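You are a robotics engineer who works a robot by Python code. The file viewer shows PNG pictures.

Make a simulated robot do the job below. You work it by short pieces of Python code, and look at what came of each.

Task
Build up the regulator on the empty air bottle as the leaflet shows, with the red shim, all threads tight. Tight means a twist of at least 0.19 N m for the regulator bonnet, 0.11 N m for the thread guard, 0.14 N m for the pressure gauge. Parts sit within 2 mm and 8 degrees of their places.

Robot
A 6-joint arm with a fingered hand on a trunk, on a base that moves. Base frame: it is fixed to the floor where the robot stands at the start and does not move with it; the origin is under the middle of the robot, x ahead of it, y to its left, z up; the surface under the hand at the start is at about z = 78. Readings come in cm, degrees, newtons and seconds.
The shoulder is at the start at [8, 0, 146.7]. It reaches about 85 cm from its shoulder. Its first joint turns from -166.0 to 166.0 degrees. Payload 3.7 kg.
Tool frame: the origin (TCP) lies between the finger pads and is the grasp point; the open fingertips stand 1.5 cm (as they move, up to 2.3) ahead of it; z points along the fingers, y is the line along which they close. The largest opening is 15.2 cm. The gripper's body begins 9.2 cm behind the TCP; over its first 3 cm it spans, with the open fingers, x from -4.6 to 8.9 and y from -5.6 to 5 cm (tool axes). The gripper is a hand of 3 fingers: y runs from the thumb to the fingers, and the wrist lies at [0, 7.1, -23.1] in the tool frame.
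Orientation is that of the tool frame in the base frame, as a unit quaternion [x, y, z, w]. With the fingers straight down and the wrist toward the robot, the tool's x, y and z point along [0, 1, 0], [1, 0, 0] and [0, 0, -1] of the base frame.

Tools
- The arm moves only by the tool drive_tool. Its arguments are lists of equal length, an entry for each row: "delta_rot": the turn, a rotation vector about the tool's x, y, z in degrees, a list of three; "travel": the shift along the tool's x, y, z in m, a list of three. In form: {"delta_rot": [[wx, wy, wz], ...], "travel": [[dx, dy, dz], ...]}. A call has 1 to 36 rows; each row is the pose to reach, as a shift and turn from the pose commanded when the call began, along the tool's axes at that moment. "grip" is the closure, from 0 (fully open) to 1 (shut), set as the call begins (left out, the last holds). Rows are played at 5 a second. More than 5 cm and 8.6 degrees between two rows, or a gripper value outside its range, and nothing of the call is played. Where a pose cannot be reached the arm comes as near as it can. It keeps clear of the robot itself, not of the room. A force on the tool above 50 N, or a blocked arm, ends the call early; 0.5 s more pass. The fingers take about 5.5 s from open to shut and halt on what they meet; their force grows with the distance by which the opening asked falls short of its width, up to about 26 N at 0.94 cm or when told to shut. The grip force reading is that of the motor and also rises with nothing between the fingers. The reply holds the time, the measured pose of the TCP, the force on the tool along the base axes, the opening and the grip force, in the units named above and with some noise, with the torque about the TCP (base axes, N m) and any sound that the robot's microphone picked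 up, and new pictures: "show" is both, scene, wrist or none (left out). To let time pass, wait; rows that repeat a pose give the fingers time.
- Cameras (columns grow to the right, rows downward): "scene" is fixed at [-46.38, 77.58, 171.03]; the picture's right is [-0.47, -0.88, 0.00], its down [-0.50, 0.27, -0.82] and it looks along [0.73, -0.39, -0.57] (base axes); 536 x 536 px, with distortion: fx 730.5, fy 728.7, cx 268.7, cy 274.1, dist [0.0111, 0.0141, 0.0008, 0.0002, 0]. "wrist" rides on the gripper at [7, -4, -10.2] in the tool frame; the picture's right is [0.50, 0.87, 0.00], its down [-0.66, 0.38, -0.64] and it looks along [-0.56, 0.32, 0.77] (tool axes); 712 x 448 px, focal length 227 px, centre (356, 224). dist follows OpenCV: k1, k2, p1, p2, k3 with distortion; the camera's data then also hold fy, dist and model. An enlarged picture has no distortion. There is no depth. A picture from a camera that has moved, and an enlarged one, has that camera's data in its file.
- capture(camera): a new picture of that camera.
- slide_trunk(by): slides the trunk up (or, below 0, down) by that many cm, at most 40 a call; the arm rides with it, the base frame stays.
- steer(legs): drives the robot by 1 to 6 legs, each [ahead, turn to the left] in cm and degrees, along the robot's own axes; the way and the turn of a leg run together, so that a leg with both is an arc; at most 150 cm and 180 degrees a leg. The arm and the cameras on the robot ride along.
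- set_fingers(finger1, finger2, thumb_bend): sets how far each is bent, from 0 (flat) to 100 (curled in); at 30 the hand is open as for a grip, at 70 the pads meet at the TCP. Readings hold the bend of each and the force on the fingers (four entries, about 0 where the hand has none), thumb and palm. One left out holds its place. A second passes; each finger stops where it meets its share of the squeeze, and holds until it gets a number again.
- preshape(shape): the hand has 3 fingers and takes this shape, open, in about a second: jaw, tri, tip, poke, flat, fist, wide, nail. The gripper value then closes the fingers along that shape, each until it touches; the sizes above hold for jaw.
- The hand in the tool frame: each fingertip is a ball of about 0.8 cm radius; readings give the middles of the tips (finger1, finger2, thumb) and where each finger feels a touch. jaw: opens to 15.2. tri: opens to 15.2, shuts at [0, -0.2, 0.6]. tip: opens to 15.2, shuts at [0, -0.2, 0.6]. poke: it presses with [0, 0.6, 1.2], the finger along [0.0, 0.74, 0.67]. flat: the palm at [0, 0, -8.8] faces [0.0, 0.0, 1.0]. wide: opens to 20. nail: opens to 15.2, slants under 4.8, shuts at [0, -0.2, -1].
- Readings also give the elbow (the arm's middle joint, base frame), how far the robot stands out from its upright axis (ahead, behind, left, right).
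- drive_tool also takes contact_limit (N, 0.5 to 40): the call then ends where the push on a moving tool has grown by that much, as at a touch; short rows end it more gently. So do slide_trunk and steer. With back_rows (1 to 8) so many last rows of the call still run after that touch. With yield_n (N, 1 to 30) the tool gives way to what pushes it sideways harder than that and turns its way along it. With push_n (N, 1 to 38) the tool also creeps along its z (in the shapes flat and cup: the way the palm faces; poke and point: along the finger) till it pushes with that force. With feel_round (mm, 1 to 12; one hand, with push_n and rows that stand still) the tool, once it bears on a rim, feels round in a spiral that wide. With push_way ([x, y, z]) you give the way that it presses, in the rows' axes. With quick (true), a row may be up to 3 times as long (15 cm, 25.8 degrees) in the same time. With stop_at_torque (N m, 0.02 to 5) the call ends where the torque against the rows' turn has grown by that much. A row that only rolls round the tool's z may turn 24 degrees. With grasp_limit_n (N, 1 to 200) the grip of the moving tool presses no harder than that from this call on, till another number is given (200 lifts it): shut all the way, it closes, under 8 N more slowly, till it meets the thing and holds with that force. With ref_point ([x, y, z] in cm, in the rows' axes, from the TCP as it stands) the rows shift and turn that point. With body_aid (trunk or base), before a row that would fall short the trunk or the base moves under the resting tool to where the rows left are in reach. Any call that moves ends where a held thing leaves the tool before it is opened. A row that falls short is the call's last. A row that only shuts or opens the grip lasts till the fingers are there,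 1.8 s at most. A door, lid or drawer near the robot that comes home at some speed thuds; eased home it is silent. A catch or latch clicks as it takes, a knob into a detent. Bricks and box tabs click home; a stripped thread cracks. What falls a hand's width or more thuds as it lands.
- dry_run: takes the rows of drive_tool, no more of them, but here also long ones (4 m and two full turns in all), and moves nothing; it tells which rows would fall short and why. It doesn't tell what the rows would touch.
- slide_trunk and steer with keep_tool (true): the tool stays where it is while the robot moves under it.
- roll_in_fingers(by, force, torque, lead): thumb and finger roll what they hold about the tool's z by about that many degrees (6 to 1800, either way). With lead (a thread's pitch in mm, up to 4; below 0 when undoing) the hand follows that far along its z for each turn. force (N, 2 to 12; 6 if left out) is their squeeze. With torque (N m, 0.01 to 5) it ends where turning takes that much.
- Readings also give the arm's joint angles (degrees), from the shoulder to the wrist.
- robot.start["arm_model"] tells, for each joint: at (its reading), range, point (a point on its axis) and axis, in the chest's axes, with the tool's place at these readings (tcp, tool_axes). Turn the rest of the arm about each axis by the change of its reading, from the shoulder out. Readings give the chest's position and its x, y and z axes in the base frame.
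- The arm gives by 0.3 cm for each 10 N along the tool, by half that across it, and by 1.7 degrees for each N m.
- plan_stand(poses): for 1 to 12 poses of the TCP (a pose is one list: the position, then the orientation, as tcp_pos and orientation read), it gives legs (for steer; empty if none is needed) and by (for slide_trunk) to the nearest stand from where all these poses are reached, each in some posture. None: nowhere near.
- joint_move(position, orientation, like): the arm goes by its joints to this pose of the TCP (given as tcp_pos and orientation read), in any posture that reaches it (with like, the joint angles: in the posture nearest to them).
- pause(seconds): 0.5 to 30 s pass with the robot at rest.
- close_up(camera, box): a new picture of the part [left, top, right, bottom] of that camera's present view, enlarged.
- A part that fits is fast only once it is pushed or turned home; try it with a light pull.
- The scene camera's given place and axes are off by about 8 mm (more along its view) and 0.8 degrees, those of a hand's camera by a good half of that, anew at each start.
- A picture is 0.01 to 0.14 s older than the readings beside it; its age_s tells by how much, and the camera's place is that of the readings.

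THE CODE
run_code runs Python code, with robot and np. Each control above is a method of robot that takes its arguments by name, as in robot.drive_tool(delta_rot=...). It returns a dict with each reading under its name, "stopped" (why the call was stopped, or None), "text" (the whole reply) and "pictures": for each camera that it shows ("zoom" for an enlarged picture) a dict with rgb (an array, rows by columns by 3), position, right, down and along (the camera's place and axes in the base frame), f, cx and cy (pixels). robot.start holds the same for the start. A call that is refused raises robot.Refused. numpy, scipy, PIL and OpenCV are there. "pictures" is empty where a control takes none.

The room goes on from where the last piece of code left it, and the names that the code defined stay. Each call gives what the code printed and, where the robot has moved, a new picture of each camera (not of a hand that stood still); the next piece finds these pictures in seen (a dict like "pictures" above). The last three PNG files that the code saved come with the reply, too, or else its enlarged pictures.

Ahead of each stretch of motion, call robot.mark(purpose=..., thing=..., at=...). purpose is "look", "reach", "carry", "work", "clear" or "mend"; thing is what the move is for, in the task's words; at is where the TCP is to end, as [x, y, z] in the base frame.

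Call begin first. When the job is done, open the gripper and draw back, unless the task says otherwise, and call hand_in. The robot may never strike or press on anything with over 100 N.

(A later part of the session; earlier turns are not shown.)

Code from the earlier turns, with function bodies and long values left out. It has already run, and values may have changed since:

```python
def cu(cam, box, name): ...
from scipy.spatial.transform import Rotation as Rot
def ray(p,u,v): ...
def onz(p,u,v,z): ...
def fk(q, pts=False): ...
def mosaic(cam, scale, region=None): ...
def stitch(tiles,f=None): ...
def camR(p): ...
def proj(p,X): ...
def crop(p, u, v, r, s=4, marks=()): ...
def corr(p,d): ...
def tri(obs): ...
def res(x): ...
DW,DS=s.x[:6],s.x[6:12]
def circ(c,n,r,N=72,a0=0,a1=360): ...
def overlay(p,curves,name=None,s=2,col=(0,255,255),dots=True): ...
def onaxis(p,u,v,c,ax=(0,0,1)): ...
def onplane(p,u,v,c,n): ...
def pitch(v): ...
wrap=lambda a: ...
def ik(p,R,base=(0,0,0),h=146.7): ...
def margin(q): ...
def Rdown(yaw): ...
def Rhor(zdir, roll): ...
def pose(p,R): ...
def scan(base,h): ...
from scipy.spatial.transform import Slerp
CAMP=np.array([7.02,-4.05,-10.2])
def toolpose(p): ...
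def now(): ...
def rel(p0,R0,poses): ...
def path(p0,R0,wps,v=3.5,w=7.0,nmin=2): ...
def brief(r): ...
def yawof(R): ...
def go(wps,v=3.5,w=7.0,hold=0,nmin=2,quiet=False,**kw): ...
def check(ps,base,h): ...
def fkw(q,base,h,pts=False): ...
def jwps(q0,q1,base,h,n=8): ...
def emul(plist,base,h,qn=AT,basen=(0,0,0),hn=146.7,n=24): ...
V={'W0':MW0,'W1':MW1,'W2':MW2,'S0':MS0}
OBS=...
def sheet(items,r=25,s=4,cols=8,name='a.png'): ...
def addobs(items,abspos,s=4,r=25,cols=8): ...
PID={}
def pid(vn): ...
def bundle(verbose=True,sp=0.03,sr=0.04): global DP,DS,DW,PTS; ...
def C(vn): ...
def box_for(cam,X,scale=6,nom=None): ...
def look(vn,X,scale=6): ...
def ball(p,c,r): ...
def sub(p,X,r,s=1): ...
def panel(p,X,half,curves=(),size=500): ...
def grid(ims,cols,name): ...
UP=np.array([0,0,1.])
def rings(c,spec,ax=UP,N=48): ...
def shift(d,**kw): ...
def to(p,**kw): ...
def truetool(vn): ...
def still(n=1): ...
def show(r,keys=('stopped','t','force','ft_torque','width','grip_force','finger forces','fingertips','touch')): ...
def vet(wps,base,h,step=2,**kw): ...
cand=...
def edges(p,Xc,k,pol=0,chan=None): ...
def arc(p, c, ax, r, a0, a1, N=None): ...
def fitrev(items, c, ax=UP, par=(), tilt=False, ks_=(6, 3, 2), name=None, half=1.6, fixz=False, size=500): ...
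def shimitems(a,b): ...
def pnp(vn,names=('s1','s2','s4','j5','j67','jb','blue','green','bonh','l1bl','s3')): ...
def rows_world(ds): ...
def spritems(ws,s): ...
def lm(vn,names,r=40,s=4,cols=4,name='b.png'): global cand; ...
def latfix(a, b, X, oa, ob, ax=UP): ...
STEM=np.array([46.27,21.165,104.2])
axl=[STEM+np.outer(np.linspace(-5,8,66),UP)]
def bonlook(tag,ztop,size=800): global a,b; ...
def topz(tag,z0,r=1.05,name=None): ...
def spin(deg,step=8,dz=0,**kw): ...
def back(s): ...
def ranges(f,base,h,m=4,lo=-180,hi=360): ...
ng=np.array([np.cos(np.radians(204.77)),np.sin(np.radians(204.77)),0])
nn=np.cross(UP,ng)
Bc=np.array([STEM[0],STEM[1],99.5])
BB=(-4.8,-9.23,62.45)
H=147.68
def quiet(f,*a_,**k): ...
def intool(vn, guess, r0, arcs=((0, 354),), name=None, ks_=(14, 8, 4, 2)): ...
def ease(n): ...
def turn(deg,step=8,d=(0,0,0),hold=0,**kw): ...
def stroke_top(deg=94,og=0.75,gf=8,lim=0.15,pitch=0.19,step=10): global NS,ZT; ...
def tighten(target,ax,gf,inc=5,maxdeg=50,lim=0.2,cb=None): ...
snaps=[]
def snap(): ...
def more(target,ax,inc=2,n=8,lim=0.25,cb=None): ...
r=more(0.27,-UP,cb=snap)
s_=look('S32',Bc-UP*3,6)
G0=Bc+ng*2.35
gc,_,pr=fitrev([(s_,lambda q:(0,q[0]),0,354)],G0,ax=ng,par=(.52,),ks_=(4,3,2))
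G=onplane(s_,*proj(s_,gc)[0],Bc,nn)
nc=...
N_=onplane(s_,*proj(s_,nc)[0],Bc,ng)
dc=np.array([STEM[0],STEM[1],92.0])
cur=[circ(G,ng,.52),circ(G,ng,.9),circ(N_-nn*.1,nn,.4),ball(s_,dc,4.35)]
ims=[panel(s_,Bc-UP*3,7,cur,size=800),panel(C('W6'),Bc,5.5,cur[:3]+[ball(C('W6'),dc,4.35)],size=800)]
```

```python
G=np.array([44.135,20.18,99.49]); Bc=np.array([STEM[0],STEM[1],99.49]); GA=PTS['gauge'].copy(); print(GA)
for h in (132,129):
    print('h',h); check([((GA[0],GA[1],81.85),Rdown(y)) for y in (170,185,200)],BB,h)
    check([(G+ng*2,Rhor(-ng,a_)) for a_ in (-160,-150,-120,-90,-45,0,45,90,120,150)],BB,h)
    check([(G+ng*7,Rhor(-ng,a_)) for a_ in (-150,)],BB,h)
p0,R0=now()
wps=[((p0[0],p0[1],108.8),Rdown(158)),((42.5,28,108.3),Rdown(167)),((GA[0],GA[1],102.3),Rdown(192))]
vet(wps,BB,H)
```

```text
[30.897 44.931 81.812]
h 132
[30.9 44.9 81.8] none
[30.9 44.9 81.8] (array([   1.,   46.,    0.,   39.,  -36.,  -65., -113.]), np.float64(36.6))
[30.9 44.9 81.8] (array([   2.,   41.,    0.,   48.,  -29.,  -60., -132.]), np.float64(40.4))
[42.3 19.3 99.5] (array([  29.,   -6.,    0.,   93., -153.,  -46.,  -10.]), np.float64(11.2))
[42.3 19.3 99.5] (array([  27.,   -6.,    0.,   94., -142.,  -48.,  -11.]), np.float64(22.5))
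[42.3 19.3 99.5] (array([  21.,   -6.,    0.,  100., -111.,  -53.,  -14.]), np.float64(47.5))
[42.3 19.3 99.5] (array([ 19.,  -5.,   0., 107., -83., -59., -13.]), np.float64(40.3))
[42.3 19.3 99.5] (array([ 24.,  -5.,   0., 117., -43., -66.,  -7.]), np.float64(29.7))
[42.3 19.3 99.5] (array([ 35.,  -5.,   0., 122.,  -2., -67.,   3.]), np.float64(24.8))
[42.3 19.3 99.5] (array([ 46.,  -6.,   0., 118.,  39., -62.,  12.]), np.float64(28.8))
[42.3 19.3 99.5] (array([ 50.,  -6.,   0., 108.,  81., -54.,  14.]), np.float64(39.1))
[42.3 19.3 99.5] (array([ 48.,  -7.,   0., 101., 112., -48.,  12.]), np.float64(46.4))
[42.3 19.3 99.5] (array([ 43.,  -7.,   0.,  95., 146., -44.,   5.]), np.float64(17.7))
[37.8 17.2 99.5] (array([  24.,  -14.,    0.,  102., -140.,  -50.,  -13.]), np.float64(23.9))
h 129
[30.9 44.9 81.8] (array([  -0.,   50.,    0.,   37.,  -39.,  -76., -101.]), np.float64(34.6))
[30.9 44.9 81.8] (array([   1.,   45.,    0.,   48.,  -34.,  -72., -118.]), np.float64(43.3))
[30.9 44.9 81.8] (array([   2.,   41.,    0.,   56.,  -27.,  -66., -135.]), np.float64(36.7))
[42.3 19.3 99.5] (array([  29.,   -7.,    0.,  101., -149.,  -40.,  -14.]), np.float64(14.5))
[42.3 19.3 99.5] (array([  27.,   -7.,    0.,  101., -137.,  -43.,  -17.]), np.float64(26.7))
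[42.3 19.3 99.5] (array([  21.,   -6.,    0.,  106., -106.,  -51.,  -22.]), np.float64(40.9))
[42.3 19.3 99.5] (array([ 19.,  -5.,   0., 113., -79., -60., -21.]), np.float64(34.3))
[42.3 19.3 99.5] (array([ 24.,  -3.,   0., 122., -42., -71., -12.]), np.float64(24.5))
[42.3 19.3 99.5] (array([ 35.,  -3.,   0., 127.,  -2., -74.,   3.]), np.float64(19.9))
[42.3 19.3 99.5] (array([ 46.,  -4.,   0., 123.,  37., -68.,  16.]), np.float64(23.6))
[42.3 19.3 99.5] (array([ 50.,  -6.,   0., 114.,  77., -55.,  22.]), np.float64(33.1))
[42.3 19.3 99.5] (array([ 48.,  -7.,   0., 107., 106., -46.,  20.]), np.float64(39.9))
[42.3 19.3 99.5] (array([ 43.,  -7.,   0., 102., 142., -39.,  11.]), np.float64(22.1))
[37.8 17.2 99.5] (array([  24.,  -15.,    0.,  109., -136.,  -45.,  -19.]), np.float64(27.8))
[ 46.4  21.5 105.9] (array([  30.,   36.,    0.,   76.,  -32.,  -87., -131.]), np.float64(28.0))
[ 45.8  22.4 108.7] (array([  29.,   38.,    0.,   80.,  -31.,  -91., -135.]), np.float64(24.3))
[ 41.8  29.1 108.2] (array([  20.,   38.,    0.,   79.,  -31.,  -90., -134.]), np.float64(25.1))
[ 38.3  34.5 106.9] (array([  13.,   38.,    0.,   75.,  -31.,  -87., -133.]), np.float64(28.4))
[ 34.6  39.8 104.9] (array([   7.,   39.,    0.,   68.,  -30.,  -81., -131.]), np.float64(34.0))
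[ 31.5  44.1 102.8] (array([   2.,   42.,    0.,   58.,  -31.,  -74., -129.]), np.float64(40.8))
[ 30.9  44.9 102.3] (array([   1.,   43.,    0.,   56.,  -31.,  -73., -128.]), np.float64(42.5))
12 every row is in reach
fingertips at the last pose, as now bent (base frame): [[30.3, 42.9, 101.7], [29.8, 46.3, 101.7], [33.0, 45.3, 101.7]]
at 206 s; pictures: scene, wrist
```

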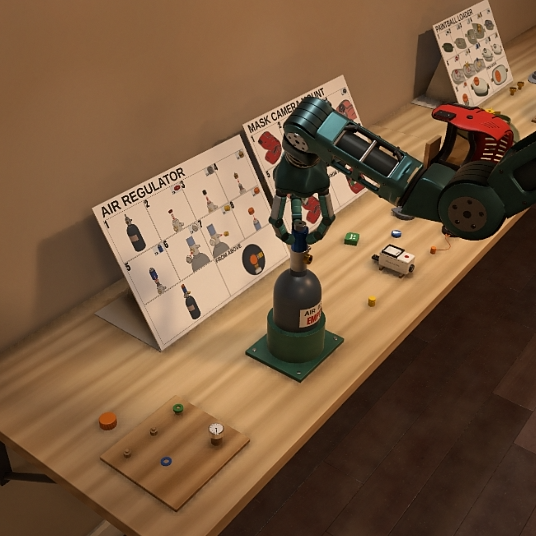

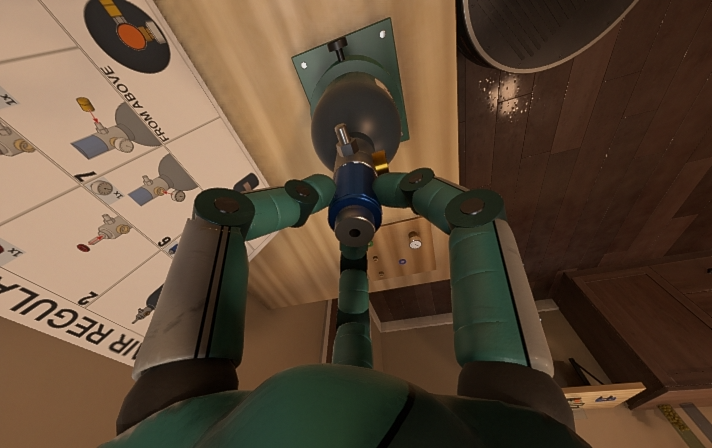

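```python
robot.mark(purpose='clear',thing='regulator bonnet',at=[46.3,21.3,108.8])
r=robot.drive_tool(**still(1),grip=0.73); brief(r)
robot.mark(purpose='reach',thing='pressure gauge',at=[30.9,44.93,81.85])
p0,R0=now()
wps=[((STEM[0],STEM[1],108.8),Rdown(158)),((42.5,28,108.3),Rdown(167)),((GA[0],GA[1],100.4),Rdown(192))]
r=go(wps,quiet=True)
r=robot.slide_trunk(by=-15.7); show(r); H=r['chest position'][2]; print(H)
V['W33']=stitch(mosaic('wrist',4,[0,0,712,336]))
a=look('S33',GA,6); b=look('S33_st',STEM-UP*1,6)
gs=[(-.05,1.25),(-1.15,1.25)]
grid([panel(a,GA,5,rings(GA,gs)),panel(b,STEM-UP*1.5,5,axl),panel(C('W33'),GA,3,rings(GA,gs))],3,'a.png')
lm('W33',('bonh','green','blue','gauge','peg'),cols=5)
```

```text
{'stopped': None, 't': 207.4, 'tcp_pos': [46.33, 21.26, 104.24], 'force': [1.1, -0.4, -1.0], 'ft_torque': [-0.03, 0.0, 0.02], 'width': 4.18, 'grip_force': 0.0, 'joint angles': [29.9, 35.7, 0.0, 73.6, -31.9, -84.7, -128.8]}
{'stopped': None, 't': 210.4, 'tcp_pos': [30.87, 44.81, 100.38], 'force': [0.0, 0.7, 0.0], 'ft_torque': [0.01, -0.02, 0.0], 'width': 4.22, 'grip_force': 0.1, 'joint angles': [1.3, 42.4, 0.0, 52.3, -31.5, -69.0, -126.2]}
now [ 30.872  44.933 100.436] err [-0.025  0.002  0.036] rot err [-0.062 -0.079  0.009]
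t: 213.0
tcp_pos: [30.87, 44.78, 84.7]
force: [-0.1, -0.4, -0.9]
ft_torque: [0.01, 0.01, -0.02]
width: 4.22
grip_force: 0.0
bend: [60.0, 59.0, 59.0]
finger forces: [0.0, 0.1, 0.0, 0.0, 0.0, 0.0]
fingertips: [[2.55, 1.49, 0.58], [-2.51, 1.39, 0.63], [-0.07, -2.78, 0.58]]
joint angles: [1.3, 42.3, 0.0, 52.5, -31.5, -69.2, -126.3]
131.92
at 213 s; pictures: scene, wrist, a.png, b.png
```

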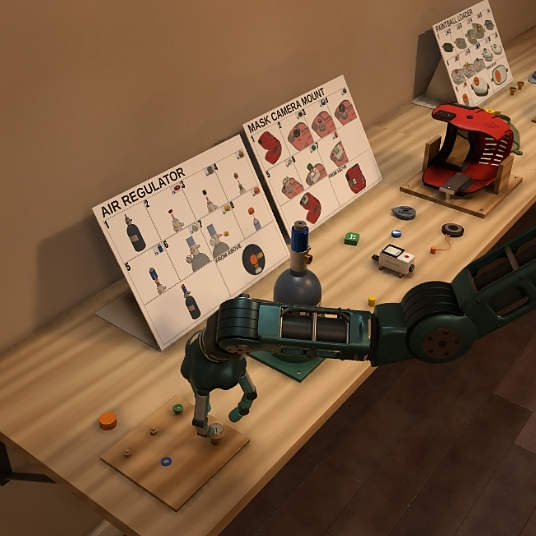

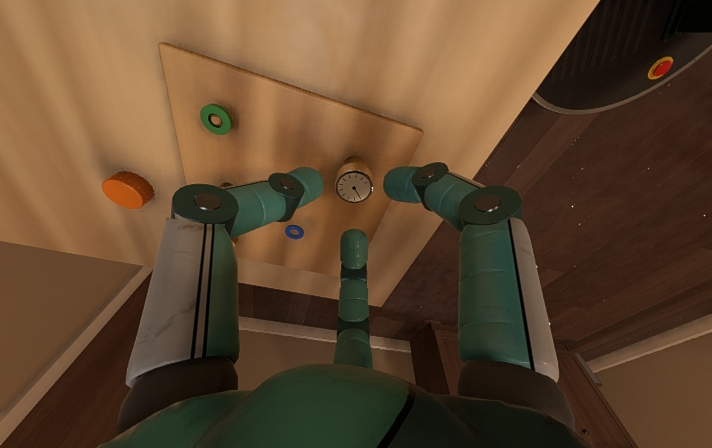

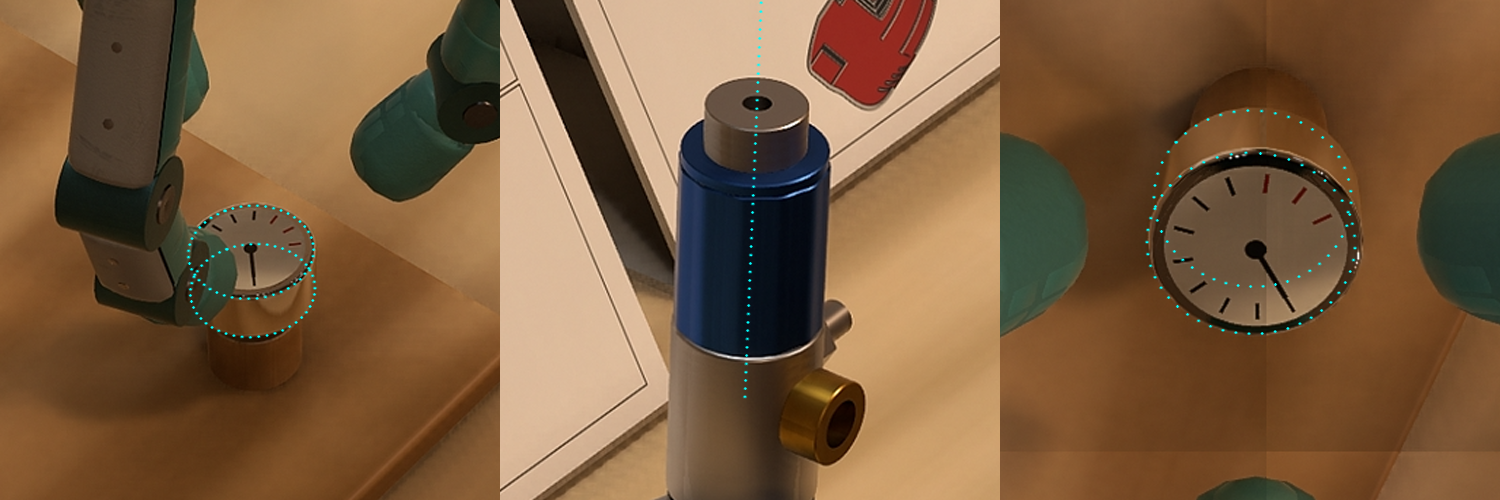

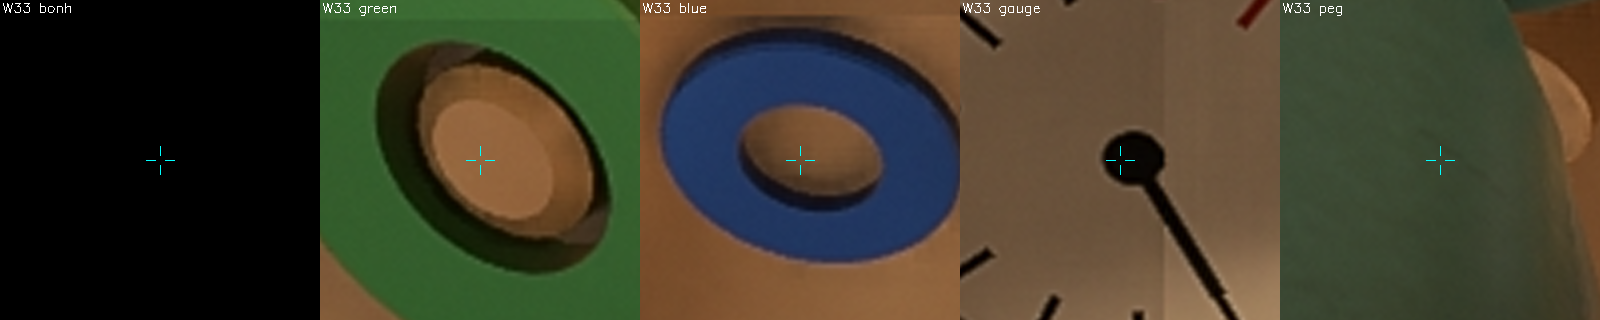

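```python
addobs(cand,[None,(493,158),(811,158),(1133,158),None],r=40,cols=5)
bundle(False,sp=0.07,sr=0.1)
pt,Rt=truetool('W33'); GA=PTS['gauge'].copy(); print(pt,Rt[:,2],GA,PTS['stem'])
d=np.array([GA[0],GA[1],81.85])-pt; print(d)
r=robot.drive_tool(**rows_world([[d[0],d[1],d[2]*f] for f in (.15,.45,.8,1)])); brief(r)
r=robot.drive_tool(**still(1),grip=1,grasp_limit_n=8); show(r)
a=look('S34',GA,6); b=look('W34',GA-UP*.5,5)
grid([panel(a,GA,4,rings(GA,gs),size=700),panel(b,GA-UP*.5,2.5,rings(GA,gs),size=700)],2,'b.png'); print(now()[0])
p0,R0=now()
qa=ik(p0+UP*5,R0,BB,H)[0]; qb=ik(G+ng*7,Rhor(-ng,-150),BB,H)[0]
for (p,R),t in zip(jwps(qa,qb,BB,H,10),np.linspace(.1,1,10)):
    P=fkw(qa+(qb-qa)*t,BB,H,True)[2]; print(p.round(1),R[:,2].round(2),'cam',(p+R@CAMP).round(1),'wrist',P[5].round(1),'elbow',P[3].round(1))
```

```text
cost 26.9249745534622 
DW [ 0.203  0.179  0.003 -0.117 -0.449 -0.106] +- [0.04  0.18  0.214 0.062 0.07  0.078] 
DS [ 0.056  0.328  0.406 -0.182  0.501 -0.408] +- [0.163 0.269 0.212 0.074 0.073 0.062]
[30.878 44.859 84.747] [ 0.003 -0.    -1.   ] [30.897 44.923 81.81 ] [ 46.271  21.166 104.215]
[ 0.018  0.064 -2.897]
{'stopped': None, 't': 214.1, 'tcp_pos': [30.95, 44.88, 81.76], 'force': [0.3, -0.5, 0.1], 'ft_torque': [0.02, 0.0, -0.01], 'width': 4.22, 'grip_force': 0.2, 'joint angles': [1.3, 43.6, 0.0, 43.5, -33.3, -62.6, -121.8]}
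t: 215.7
tcp_pos: [30.95, 44.87, 81.77]
force: [-0.3, -0.1, -0.1]
mean force: [-0.01, 0.0, 0.11]
ft_torque: [0.0, 0.0, -0.02]
width: 2.35
grip_force: 7.9
bend: [65.0, 65.0, 64.0]
finger forces: [6.5, 6.3, 0.0, 0.1, 6.1, 0.0]
fingertips: [[1.63, 0.89, 0.52], [-1.61, 0.97, 0.56], [-0.05, -1.75, 0.5]]
touch: [[1.05, 0.7, 0.61], [-1.06, 0.71, 0.57], [0.09, -1.15, 0.5]]
joint angles: [1.3, 43.5, 0.0, 43.6, -33.3, -62.7, -121.8]
joints allow a turn about the tool's z of: [20.0, -30.0]
[30.831 44.919 81.755]
[35.1 41.4 85.2] [ 0.16  0.04 -0.99] cam [37.7 34.1 95.7] wrist [ 24.4  40.4 106.8] elbow [ 10.8  17.8 106.7]
[39.  37.6 84.7] [ 0.33  0.07 -0.94] cam [38.6 29.4 94.8] wrist [ 24.7  37.1 104.1] elbow [ 10.2  15.1 104.5]
[42.1 33.7 85.1] [ 0.5   0.08 -0.86] cam [39.  25.  94.3] wrist [ 24.6  33.8 101.7] elbow [  9.3  12.3 102.6]
[44.4 29.9 86.3] [ 0.65  0.09 -0.75] cam [39.  20.9 94.1] wrist [24.2 30.3 99.5] elbow [  8.    9.5 101. ]
[45.6 26.3 88.2] [ 0.78  0.11 -0.62] cam [38.7 17.1 94.4] wrist [23.5 26.9 97.7] elbow [ 6.4  6.8 99.7]
[45.8 23.2 90.5] [ 0.87  0.14 -0.47] cam [38.  13.8 94.9] wrist [22.4 23.4 96.2] elbow [ 4.6  4.1 98.7]
[45.  20.8 93.1] [ 0.93  0.18 -0.32] cam [37.  10.9 95.8] wrist [21. 20. 95.] elbow [ 2.5  1.5 98. ]
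[43.3 19.  95.6] [ 0.95  0.25 -0.19] cam [35.6  8.6 97. ] wrist [19.4 16.8 94.1] elbow [ 0.2 -1.  97.7]
[40.9 17.8 97.8] [ 0.94  0.33 -0.08] cam [33.9  6.8 98.2] wrist [17.5 13.7 93.6] elbow [-2.4 -3.2 97.7]
[37.8 17.2 99.5] [0.91 0.42 0.  ] cam [31.9  5.6 99.5] wrist [15.4 10.8 93.4] elbow [-5.1 -5.3 98. ]
at 216 s; pictures: scene, wrist, b.png
```

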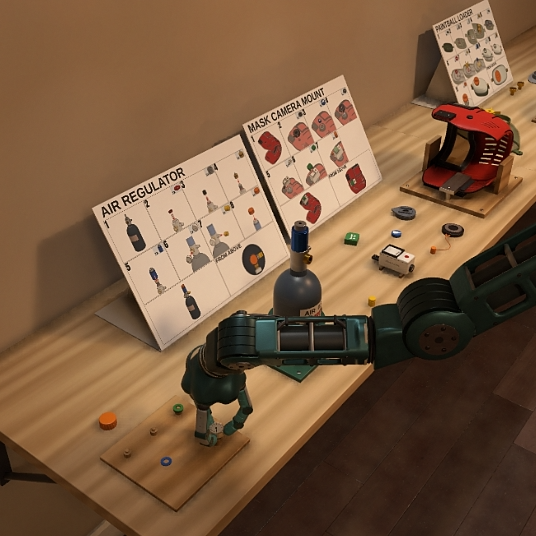

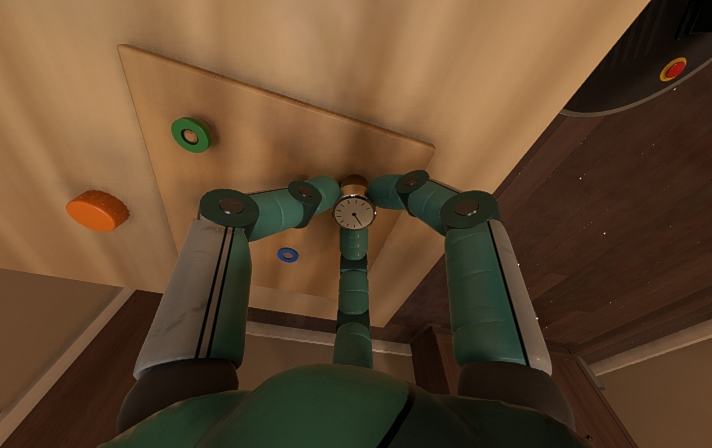

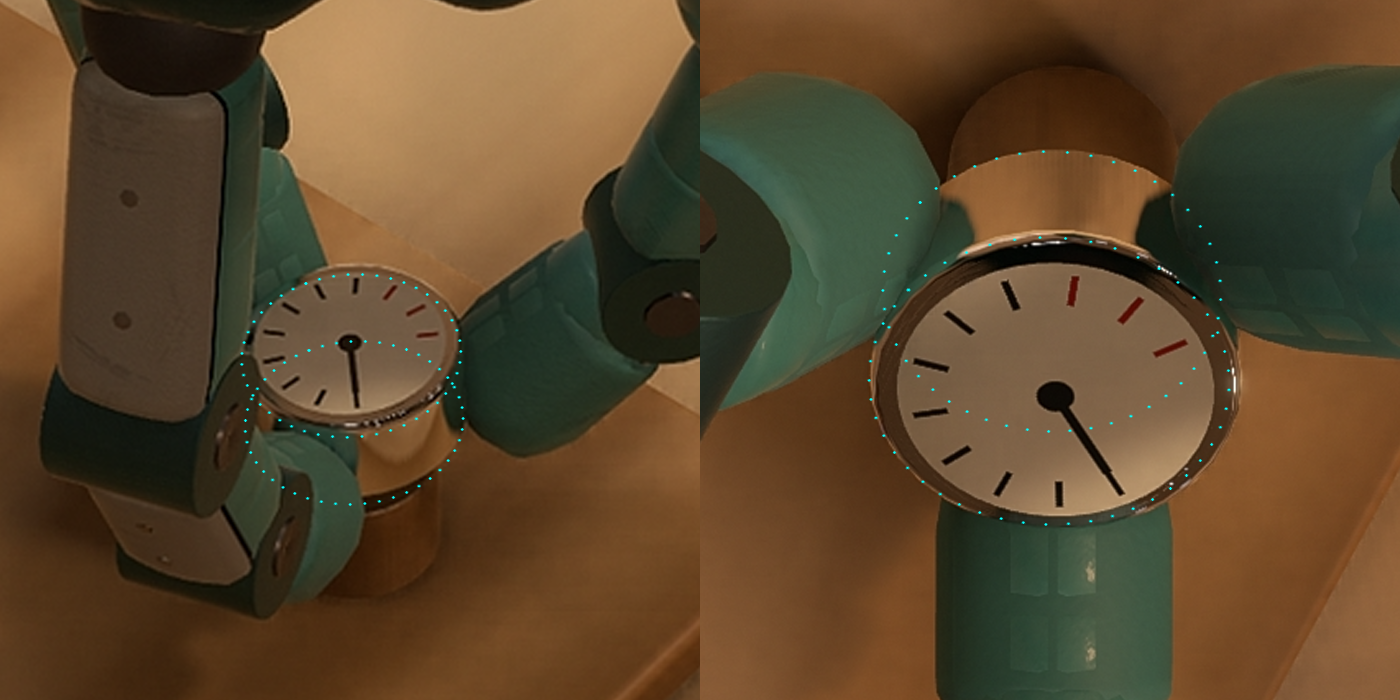

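```python
def handspheres(w=2.5,extra=()):
    S=[((0,0,-11.5),5),((0,2,-16.5),4),((0,7.1,-23.1),5.2),((7.3,-4.2,-10.6),2.0)]
    for a_ in (30,150,270):
        u=np.array([np.cos(np.radians(a_)),np.sin(np.radians(a_)),0])
        for rho,z,R in ((w/2+.85,.65,1.0),(w/2+1.9,-.3,1.15),(5.2+w*.2,-3.3,1.5),(4.6,-6.3,1.4),(3.5,-9,1.6)): S.append((u*rho+[0,0,z],R))
    return S+list(extra)
nl=np.array([0.908,0.419,-0.579]); nl/=np.linalg.norm(nl)
def sdist(X):
    d={}
    rr=np.hypot(*(X[:2]-STEM[:2]))
    cyl=lambda R,z1:np.hypot(max(rr-R,0),max(X[2]-z1,0)) if (rr>R or X[2]>z1) else max(rr-R,X[2]-z1)
    d['bottle']=min(cyl(5.4,85),np.hypot(rr,max(X[2]-92,0))-4.35,cyl(1.6,106.5),np.linalg.norm(X-(Bc+nn*2.9))-.7,np.linalg.norm(X-(Bc+ng*GOUT))-GR)
    e=X[0]*.9376+X[1]*.3477-40.4; d['table']=np.hypot(max(-e,0),max(X[2]-78.7,0))
    l=(X-PTS['jb'])@nl; lat=(X-PTS['l1bl'])@(-nn)-.7
    d['leaf']=np.sqrt(l*l+max(X[2]-105,0)**2+max(lat,0)**2)
    k_=min(d,key=d.get); return d[k_],k_
GOUT,GR=1.9,1.0
def vet2(wps,base,h,w=2.5,extra=(),step=2,dry=True,**kw):
    p0,R0=now(); ps=path(p0,R0,wps,**kw)
    for p,R in ps[::step]+ps[-1:]:
        qs=ik(p,R,base,h)
        if not qs: print(p,'none'); continue
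        P=fkw(qs[0],base,h,True)[2]
        S=[(p+R@np.array(c),r_) for c,r_ in handspheres(w,extra)]+[(P[3]+(P[5]-P[3])*t,5.5) for t in (0,.33,.66)]
        dd=[(sdist(c)[0]-r_,sdist(c)[1],i) for i,(c,r_) in enumerate(S)]; m=min(dd)
        print(p.round(1),qs[0].round(0),'marg',round(margin(qs[0])),'clear',round(m[0],1),m[1:])
    if dry: print(len(ps),robot.dry_run(**rel(p0,R0,ps[:36]))['text'].split('\n')[0])
Rg=Rhor(-ng,-150); sl=Slerp([0,1],Rot.from_matrix([R0,Rg])); print(np.degrees((Rot.from_matrix(R0.T@Rg)).magnitude()))
wps=[(p0+UP*4,R0),((31.5,40,91),sl(.2).as_matrix()),((33,28,97),sl(.6).as_matrix()),(G+ng*7.5-nn*1.5,sl(.95).as_matrix()),(G+ng*5,Rg)]
vet2(wps,BB,H,extra=[((0,0,2.5),.7)])
```

```text
91.13938130194497
[30.8 44.9 83. ] [   1.   43.    0.   48.  -33.  -66. -124.] marg 46 clear 1.1 ('table', 19)
[30.9 44.2 87.6] [   0.   37.    0.   67.  -34.  -74. -128.] marg 41 clear 5.7 ('table', 19)
[31.5 39.8 91.1] [   0.   24.    0.   93.  -40.  -74. -129.] marg 41 clear 9.4 ('table', 19)
[32.  35.6 93.8] [   0.   13.    0.  108.  -48.  -68. -124.] marg 39 clear 11.1 ('bottle', 3)
[32.5 31.  95.9] [   1.    2.    0.  118.  -59.  -58. -114.] marg 29 clear 10.7 ('bottle', 15)
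[33.3 26.6 97.5] [  4.  -8.   0. 120. -76. -48. -93.] marg 27 clear 8.5 ('bottle', 19)
[34.4 21.7 98.8] [  11.  -16.    0.  118. -103.  -41.  -61.] marg 29 clear 6.5 ('bottle', 19)
[36.5 18.5 99.5] [  20.  -16.    0.  108. -131.  -45.  -26.] marg 33 clear 4.2 ('bottle', 19)
[39.6 18.1 99.5] [  25.  -11.    0.   99. -141.  -49.  -13.] marg 23 clear 1.3 ('bottle', 19)
[39.6 18.1 99.5] [  25.  -11.    0.   99. -141.  -49.  -13.] marg 23 clear 1.3 ('bottle', 19)
17 every row is in reach
at 216 s; pictures: scene, wrist
```

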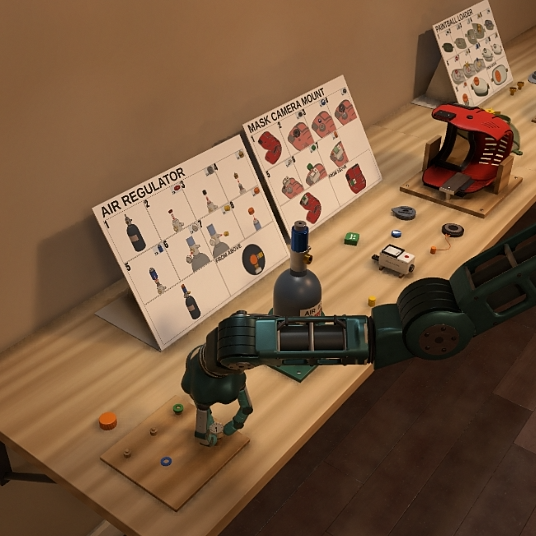

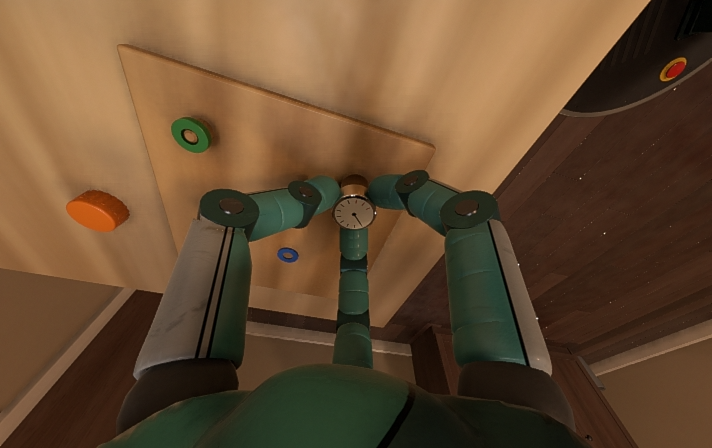

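```python
robot.mark(purpose='carry',thing='pressure gauge',at=(G+ng*2.3).round(2).tolist())
r=robot.drive_tool(**rows_world([UP*z for z in (.3,.9,1.7,2.6,3.5)])); brief(r); print(r['finger forces'])
pt,Rt=now(); a=look('S35',pt-UP,6); b=look('W35',pt-UP,5)
grid([panel(a,pt-UP*2,4,size=600),panel(b,pt-UP,2.5,size=600)],2,'a.png')
if r['stopped'] is None and r['width']>2:
    r=go([(pt+[0.1,-0.8,2.5],sl(.04).as_matrix())]+wps[1:],v=3,w=6.5,quiet=True); show(r)
gaxl=[G+np.outer(np.linspace(-1,6,50),ng)]
a=look('S36',G+ng*2.5,6); b=look('W36',G+ng*3,5)
grid([panel(a,G+ng*2.5,4.5,gaxl,size=800),panel(b,G+ng*3,3,gaxl,size=800)],2,'b.png')
```

```text
{'stopped': None, 't': 217.3, 'tcp_pos': [31.01, 44.8, 85.33], 'force': [0.2, -0.3, -0.1], 'ft_torque': [-0.03, -0.03, 0.01], 'width': 2.38, 'grip_force': 7.3, 'joint angles': [1.3, 42.3, 0.0, 53.7, -31.3, -70.2, -127.0]}
[6.5, 6.4, 0.0, 0.0, 6.2, 0.0]
{'stopped': None, 't': 221.1, 'tcp_pos': [39.91, 18.19, 99.5], 'force': [0.4, -0.1, -0.4], 'ft_torque': [-0.03, 0.03, 0.01], 'width': 2.38, 'grip_force': 8.1, 'joint angles': [25.9, -10.9, 0.0, 99.1, -140.5, -47.9, -12.9]}
now [39.685 18.177 99.467] err [ 0.09   0.092 -0.023] rot err [-0.227  0.385 -0.048]
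t: 221.1
tcp_pos: [39.91, 18.19, 99.5]
force: [0.4, -0.1, -0.4]
ft_torque: [-0.03, 0.03, 0.01]
width: 2.38
grip_force: 8.1
bend: [65.0, 65.0, 64.0]
finger forces: [6.6, 6.4, 0.0, 0.0, 6.2, 0.0]
fingertips: [[1.63, 0.89, 0.52], [-1.61, 0.97, 0.56], [-0.05, -1.75, 0.5]]
touch: [[1.11, 0.52, 0.65], [-1.06, 0.77, 0.6], [0.02, -1.31, 0.48]]
joint angles: [25.9, -10.9, 0.0, 99.1, -140.5, -47.9, -12.9]
joints allow a turn about the tool's z of: [310.0, -20.0]
at 221 s; pictures: scene, wrist, a.png, b.png
```

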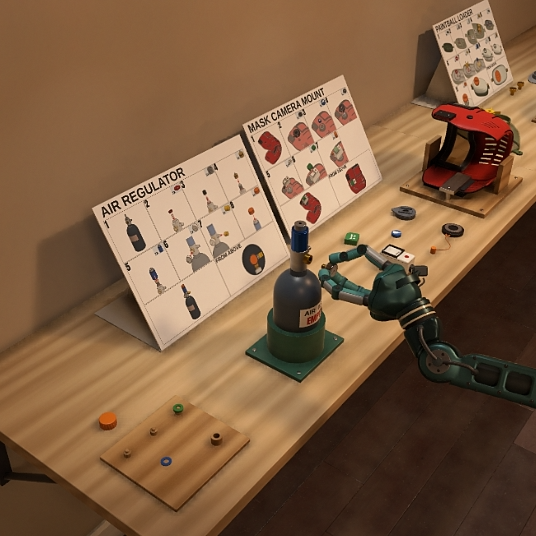

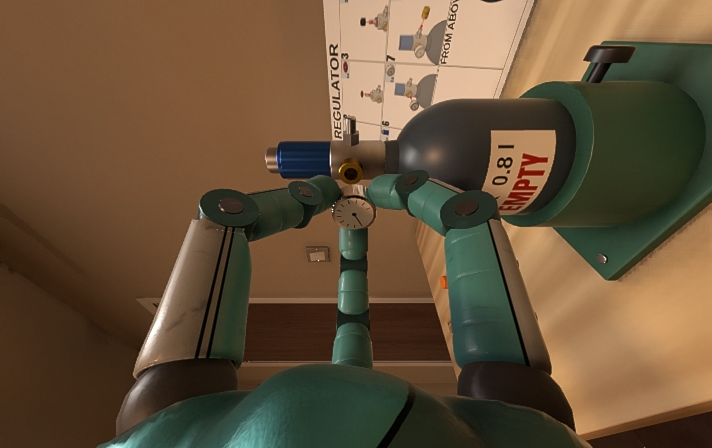

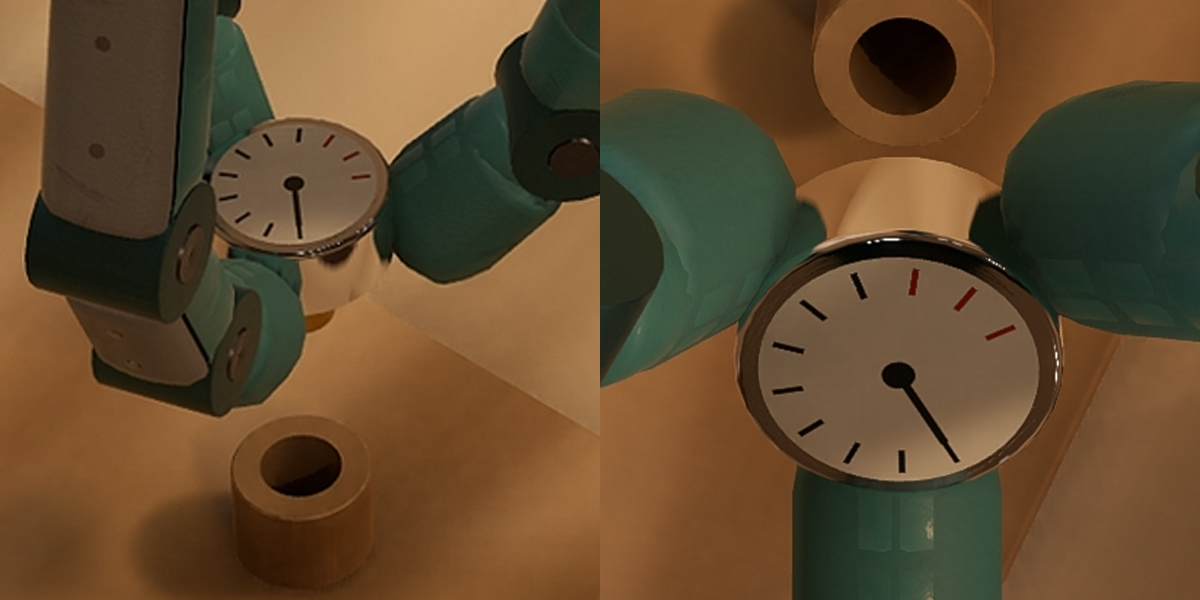

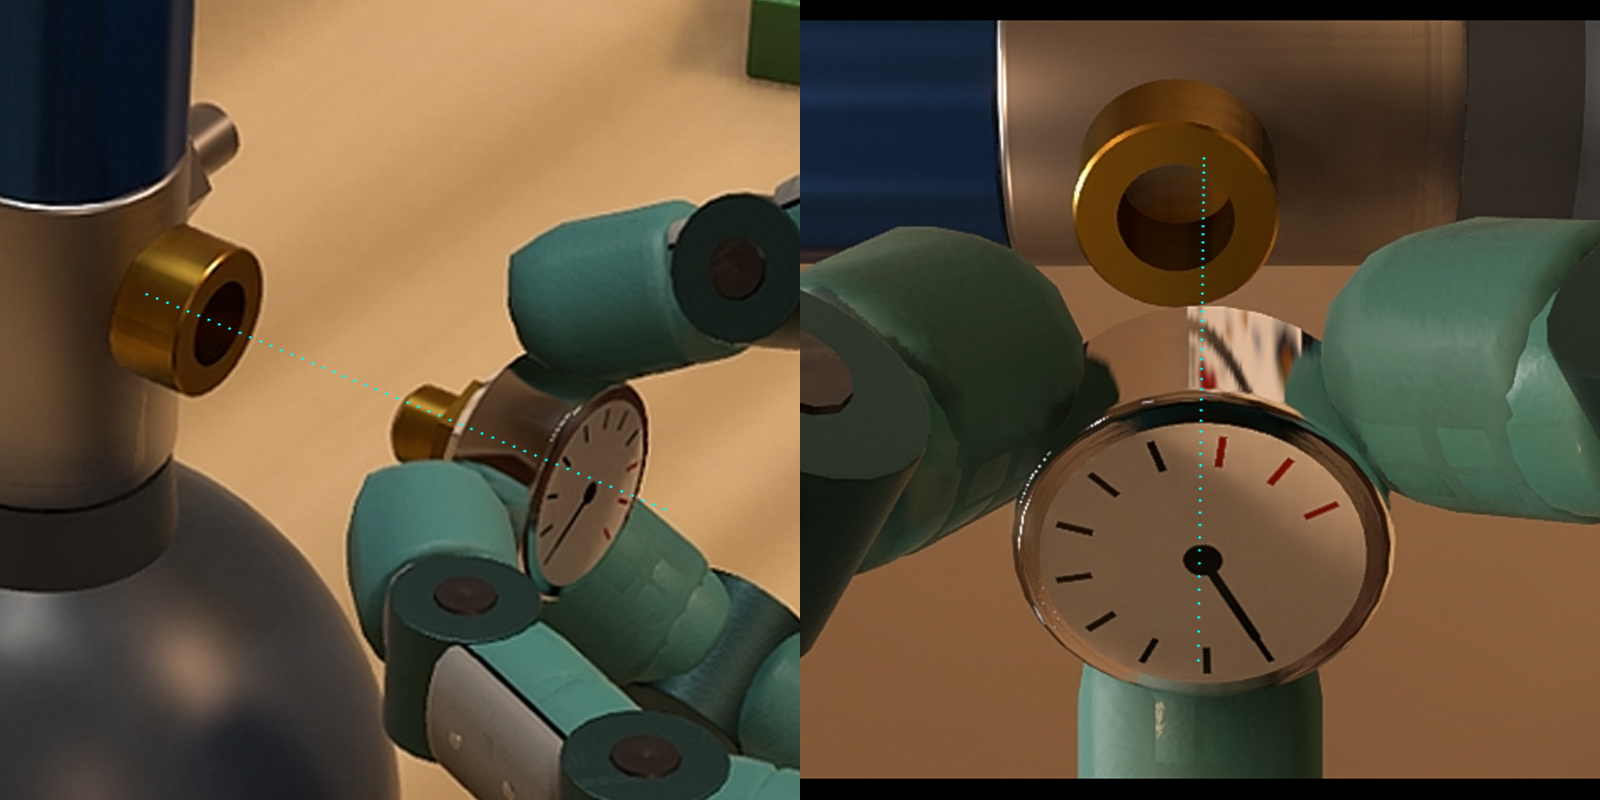

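```python
V['W36_m']=stitch(mosaic('wrist',4,[178,0,712,336]))
for k_ in list(V):
    if k_[0]=='S': PID[k_]='S0'
lm('W36_m',('s2','j67','jb','l1mid','j5','s1','s3' if 's3' in PTS else 's4'),cols=4,name='a.png')
gw,_,pr=fitrev([(b,lambda q:(0,q[0]),0,354)],onplane(b,*(proj(b,G+UP*.24)[0]),G,ng),ax=ng,par=(.52,),fixz=True,ks_=(8,4,2),name='b.png')
OBS+= [('W36','port',*proj(b,gw)[0]),('S32','port',*proj(s_,gc)[0])]
```

```text
centre [44.1   20.255 99.73 ] axis [-0.908 -0.419  0.   ] par [0.512] med res 0.01
at 221 s; pictures: a.png, b.png
```

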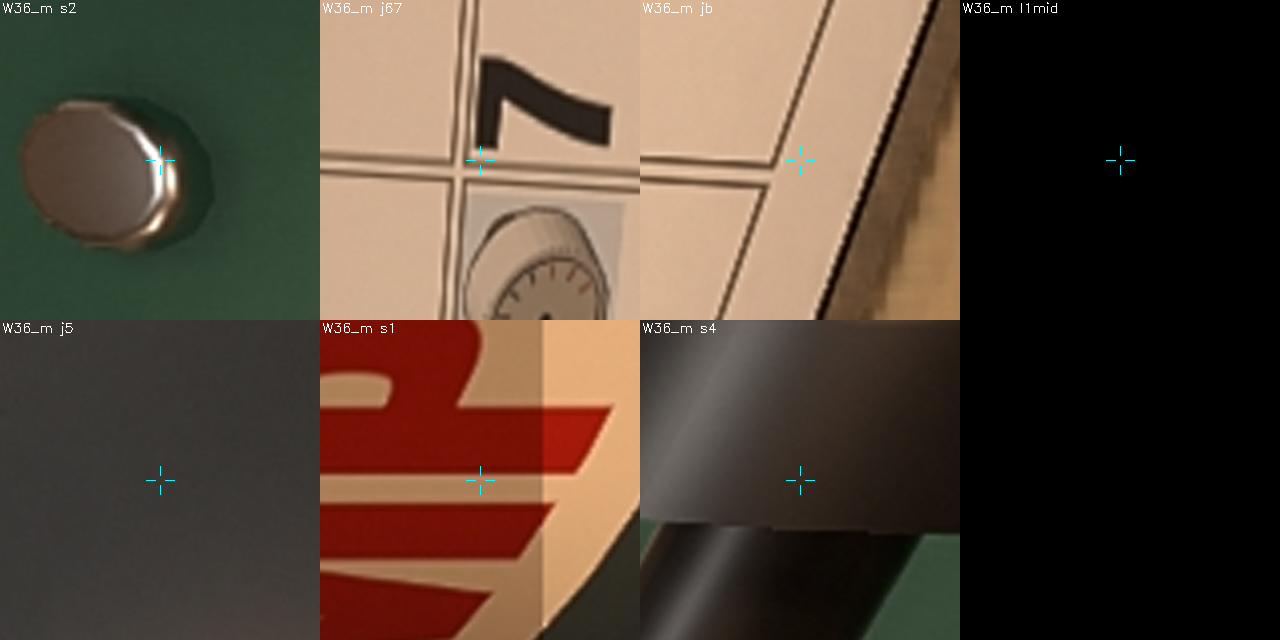

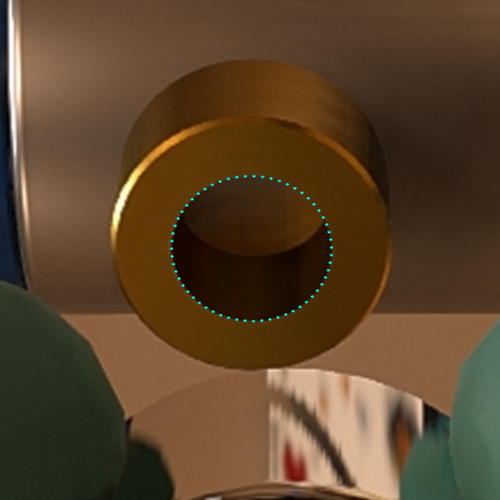

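```python
addobs(cand,[(92,172),(458,171),(771,176)],r=40,cols=4)
old=dict(PTS); DWold=DW.copy()
bundle(True,sp=0.07,sr=0.1)
print('shift',{k:PTS[k]-old[k] for k in ('stem','gauge','ycap','red')})
STEM=PTS['stem'].copy(); G=PTS['port'].copy(); Bc=np.array([STEM[0],STEM[1],G[2]]); print(G,(G-Bc)@ng,(G-Bc)@nn)
for u,v in (('s2','s1'),('s1','s4')): d=PTS[v]-PTS[u]; print(np.degrees(np.arctan2(d[1],d[0])))
a=C('S36'); b=C('W36'); pt,Rt=truetool('W36'); print(pt,Rt[:,2])
hub,_,_=fitrev([(a,lambda q:(0,q[0]),0,354),(b,lambda q:(0,q[0]),0,354)],pt,ax=ng,par=(1.09,),ks_=(10,5,2))
hub,gax,pr=fitrev([(a,lambda q:(0,q[0]),0,354),(b,lambda q:(0,q[0]),0,354)],hub,ax=ng,par=(1.09,),ks_=(3,2,1.5),tilt=True,name='a.png',half=2)
print('in tool',Rt.T@(hub-pt),Rt.T@gax,'rel port',[(hub-G)@e for e in (ng,nn,UP)])
gm=[(0,1.09),(-1.2,1.25),(-2.25,.45)]
grid([panel(p,hub-ng,2.5,rings(hub,gm,gax),size=700) for p in (a,b)],2,'b.png')
```

```text
cost 29.10975989487428 
DW [ 0.233  0.242 -0.083 -0.12  -0.437 -0.131] +- [0.037 0.05  0.06  0.055 0.063 0.068] 
DS [ 0.093  0.217  0.352 -0.193  0.49  -0.423] +- [0.149 0.163 0.149 0.068 0.065 0.054]
W0 [-0.046  0.034 -0.025  0.035 -0.018  0.008]
W1 [-0.026  0.037  0.01  -0.18  -0.082  0.153]
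W14 [ 0.032  0.06   0.003  0.014 -0.066  0.065]
W2 [ 0.018 -0.021 -0.029  0.021  0.053 -0.04 ]
W20 [ 0.007 -0.05   0.036 -0.034  0.041 -0.037]
W3 [-0.004 -0.011 -0.115 -0.001 -0.069 -0.056]
W33 [-0.04   0.016  0.009 -0.029 -0.038  0.007]
W36 [ 0.056 -0.071  0.006  0.008  0.045 -0.058]
W4 [-0.031  0.015  0.113  0.058 -0.025  0.022]
W6 [0.013 0.013 0.053 0.015 0.068 0.034]
W9 [ 0.033 -0.014 -0.069  0.04   0.057 -0.086]
blue [30.714 53.851 79.031] [('W2', 0.1, -0.3), ('S0', 0.4, -0.1), ('W6', 0.1, 0.0), ('W20', -0.2, 0.1), ('W33', -0.1, 0.1)]
bonh [57.459 60.899 83.059] [('W2', 0.1, 0.1), ('S0', -0.3, 0.2), ('W3', -0.1, 0.1), ('W4', -0.0, -0.1), ('W6', -0.0, 0.1), ('W20', 0.1, -0.1)]
gauge [30.871 44.911 81.931] [('W2', -0.3, -0.3), ('S0', -0.1, 0.6), ('W3', -0.2, 0.2), ('W4', 0.1, -0.0), ('W9', -0.1, 0.0), ('W14', 0.2, 0.2), ('W20', 0.4, -0.4), ('W33', -0.0, -0.0)]
green [39.907 47.971 80.083] [('W2', 0.6, -0.3), ('S0', 0.3, -0.1), ('W3', -0.1, -0.3), ('W4', 0.0, 0.3), ('W6', -0.0, -0.4), ('W9', -0.1, 0.1), ('W14', -0.1, -0.1), ('W20', -0.3, 0.3), ('W33', 0.1, 0.0)]
j5 [65.565 36.579 86.758] [('W6', -0.1, 0.1), ('S0', 0.1, 0.2)]
j67 [73.674 29.173 94.382] [('W6', 0.1, -0.1), ('S0', -0.1, -0.4), ('W1', 0.1, 0.1), ('W36_m', 0.2, 0.0)]
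jb [65.727 25.579 79.233] [('W6', 0.0, -0.1), ('S0', -0.1, 0.1), ('W1', 0.0, -0.3), ('W36_m', -0.2, -0.0)]
l1bl [57.413 43.881 79.282] [('W1', -0.1, 0.2), ('S0', 0.1, 0.1)]
l1br [73.992  7.284 79.223] [('W0', 0.0, -0.1), ('S0', 0.2, 0.0), ('W1', -0.1, 0.1)]
l1mid [73.714 18.201 86.952] [('W0', 0.1, 0.1), ('S0', 0.2, 0.3)]
l2br [ 95.929 -33.793  79.129] [('W0', -0.3, -0.0), ('S0', -0.3, -0.1), ('W1', -0.0, -0.0)]
ms1 [ 69.578 -46.14   79.523] [('W0', 0.0, 0.1), ('S0', -0.0, 0.1)]
ms2 [ 88.604 -37.344  79.519] [('W0', 0.1, 0.0), ('S0', -0.1, -0.1), ('W1', 0.0, -0.1)]
peg [34.883 58.853 80.086] [('W2', -0.6, 1.1), ('S0', 0.1, -0.8), ('W3', -0.1, -0.2), ('W4', 0.1, -0.1), ('W9', 0.2, -0.2)]
pin [28.572 49.675 80.832] [('W2', -0.1, 0.1), ('S0', -0.8, -0.1), ('W3', 0.5, -0.1), ('W4', -0.2, -0.0), ('W9', 0.1, -0.0), ('W14', -0.1, -0.1)]
plug [ 61.141 -24.269  79.454] [('W0', 0.2, -0.2), ('S0', 0.7, -0.2), ('W1', 0.1, 0.1)]
port [44.083 20.191 99.633] [('W36', 0.0, 0.0), ('S32', 0.0, -0.0)]
red [37.397 53.421 79.923] [('W2', 0.2, -0.1), ('S0', 0.0, 0.0), ('W3', 0.0, 0.2), ('W4', -0.1, -0.1)]
redbtn [ 57.379 -13.279  82.477] [('W0', -0.0, -0.2), ('S0', -0.1, -0.3), ('W1', -0.0, -0.1)]
s1 [48.338 28.987 79.235] [('S0', 0.1, 0.0), ('W6', -0.0, 0.0)]
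s2 [38.923 24.628 79.227] [('S0', -0.0, -0.1), ('W6', 0.1, 0.1), ('W36_m', 0.1, -0.1)]
s4 [53.514 17.749 79.248] [('W1', 0.0, -0.0), ('W6', -0.0, 0.0)]
stem [ 46.233  21.174 104.343] [('W6', -0.0, 0.0), ('S6_stem', 0.1, 0.0)]
ycap [51.012 -0.001 79.798] [('W0', -0.3, 0.2), ('S0', -0.5, 0.3), ('W1', -0.0, 0.1)]
shift {'stem': array([-0.038,  0.008,  0.128]), 'gauge': array([-0.026, -0.012,  0.12 ]), 'ycap': array([-0.023,  0.007,  0.119]), 'red': array([-0.032, -0.012,  0.121])}
[44.083 20.191 99.633] 2.36432468191096 -0.007928500560201541
24.840669534059863
-65.26754371351483
[39.754 18.152 99.401] [ 0.908  0.418 -0.008]
centre [39.6   18.031 99.369] axis [-0.908 -0.419  0.   ] par [1.1] med res 0.3
centre [39.603 18.035 99.368] axis [-0.907 -0.42   0.016] par [1.098] med res 0.03
in tool [ 0.054  0.008 -0.186] [-0.002 -0.008 -1.   ] rel port [np.float64(4.971090119845675), np.float64(0.08090678662709685), np.float64(-0.26464819030471176)]
at 221 s; pictures: a.png, b.png
```

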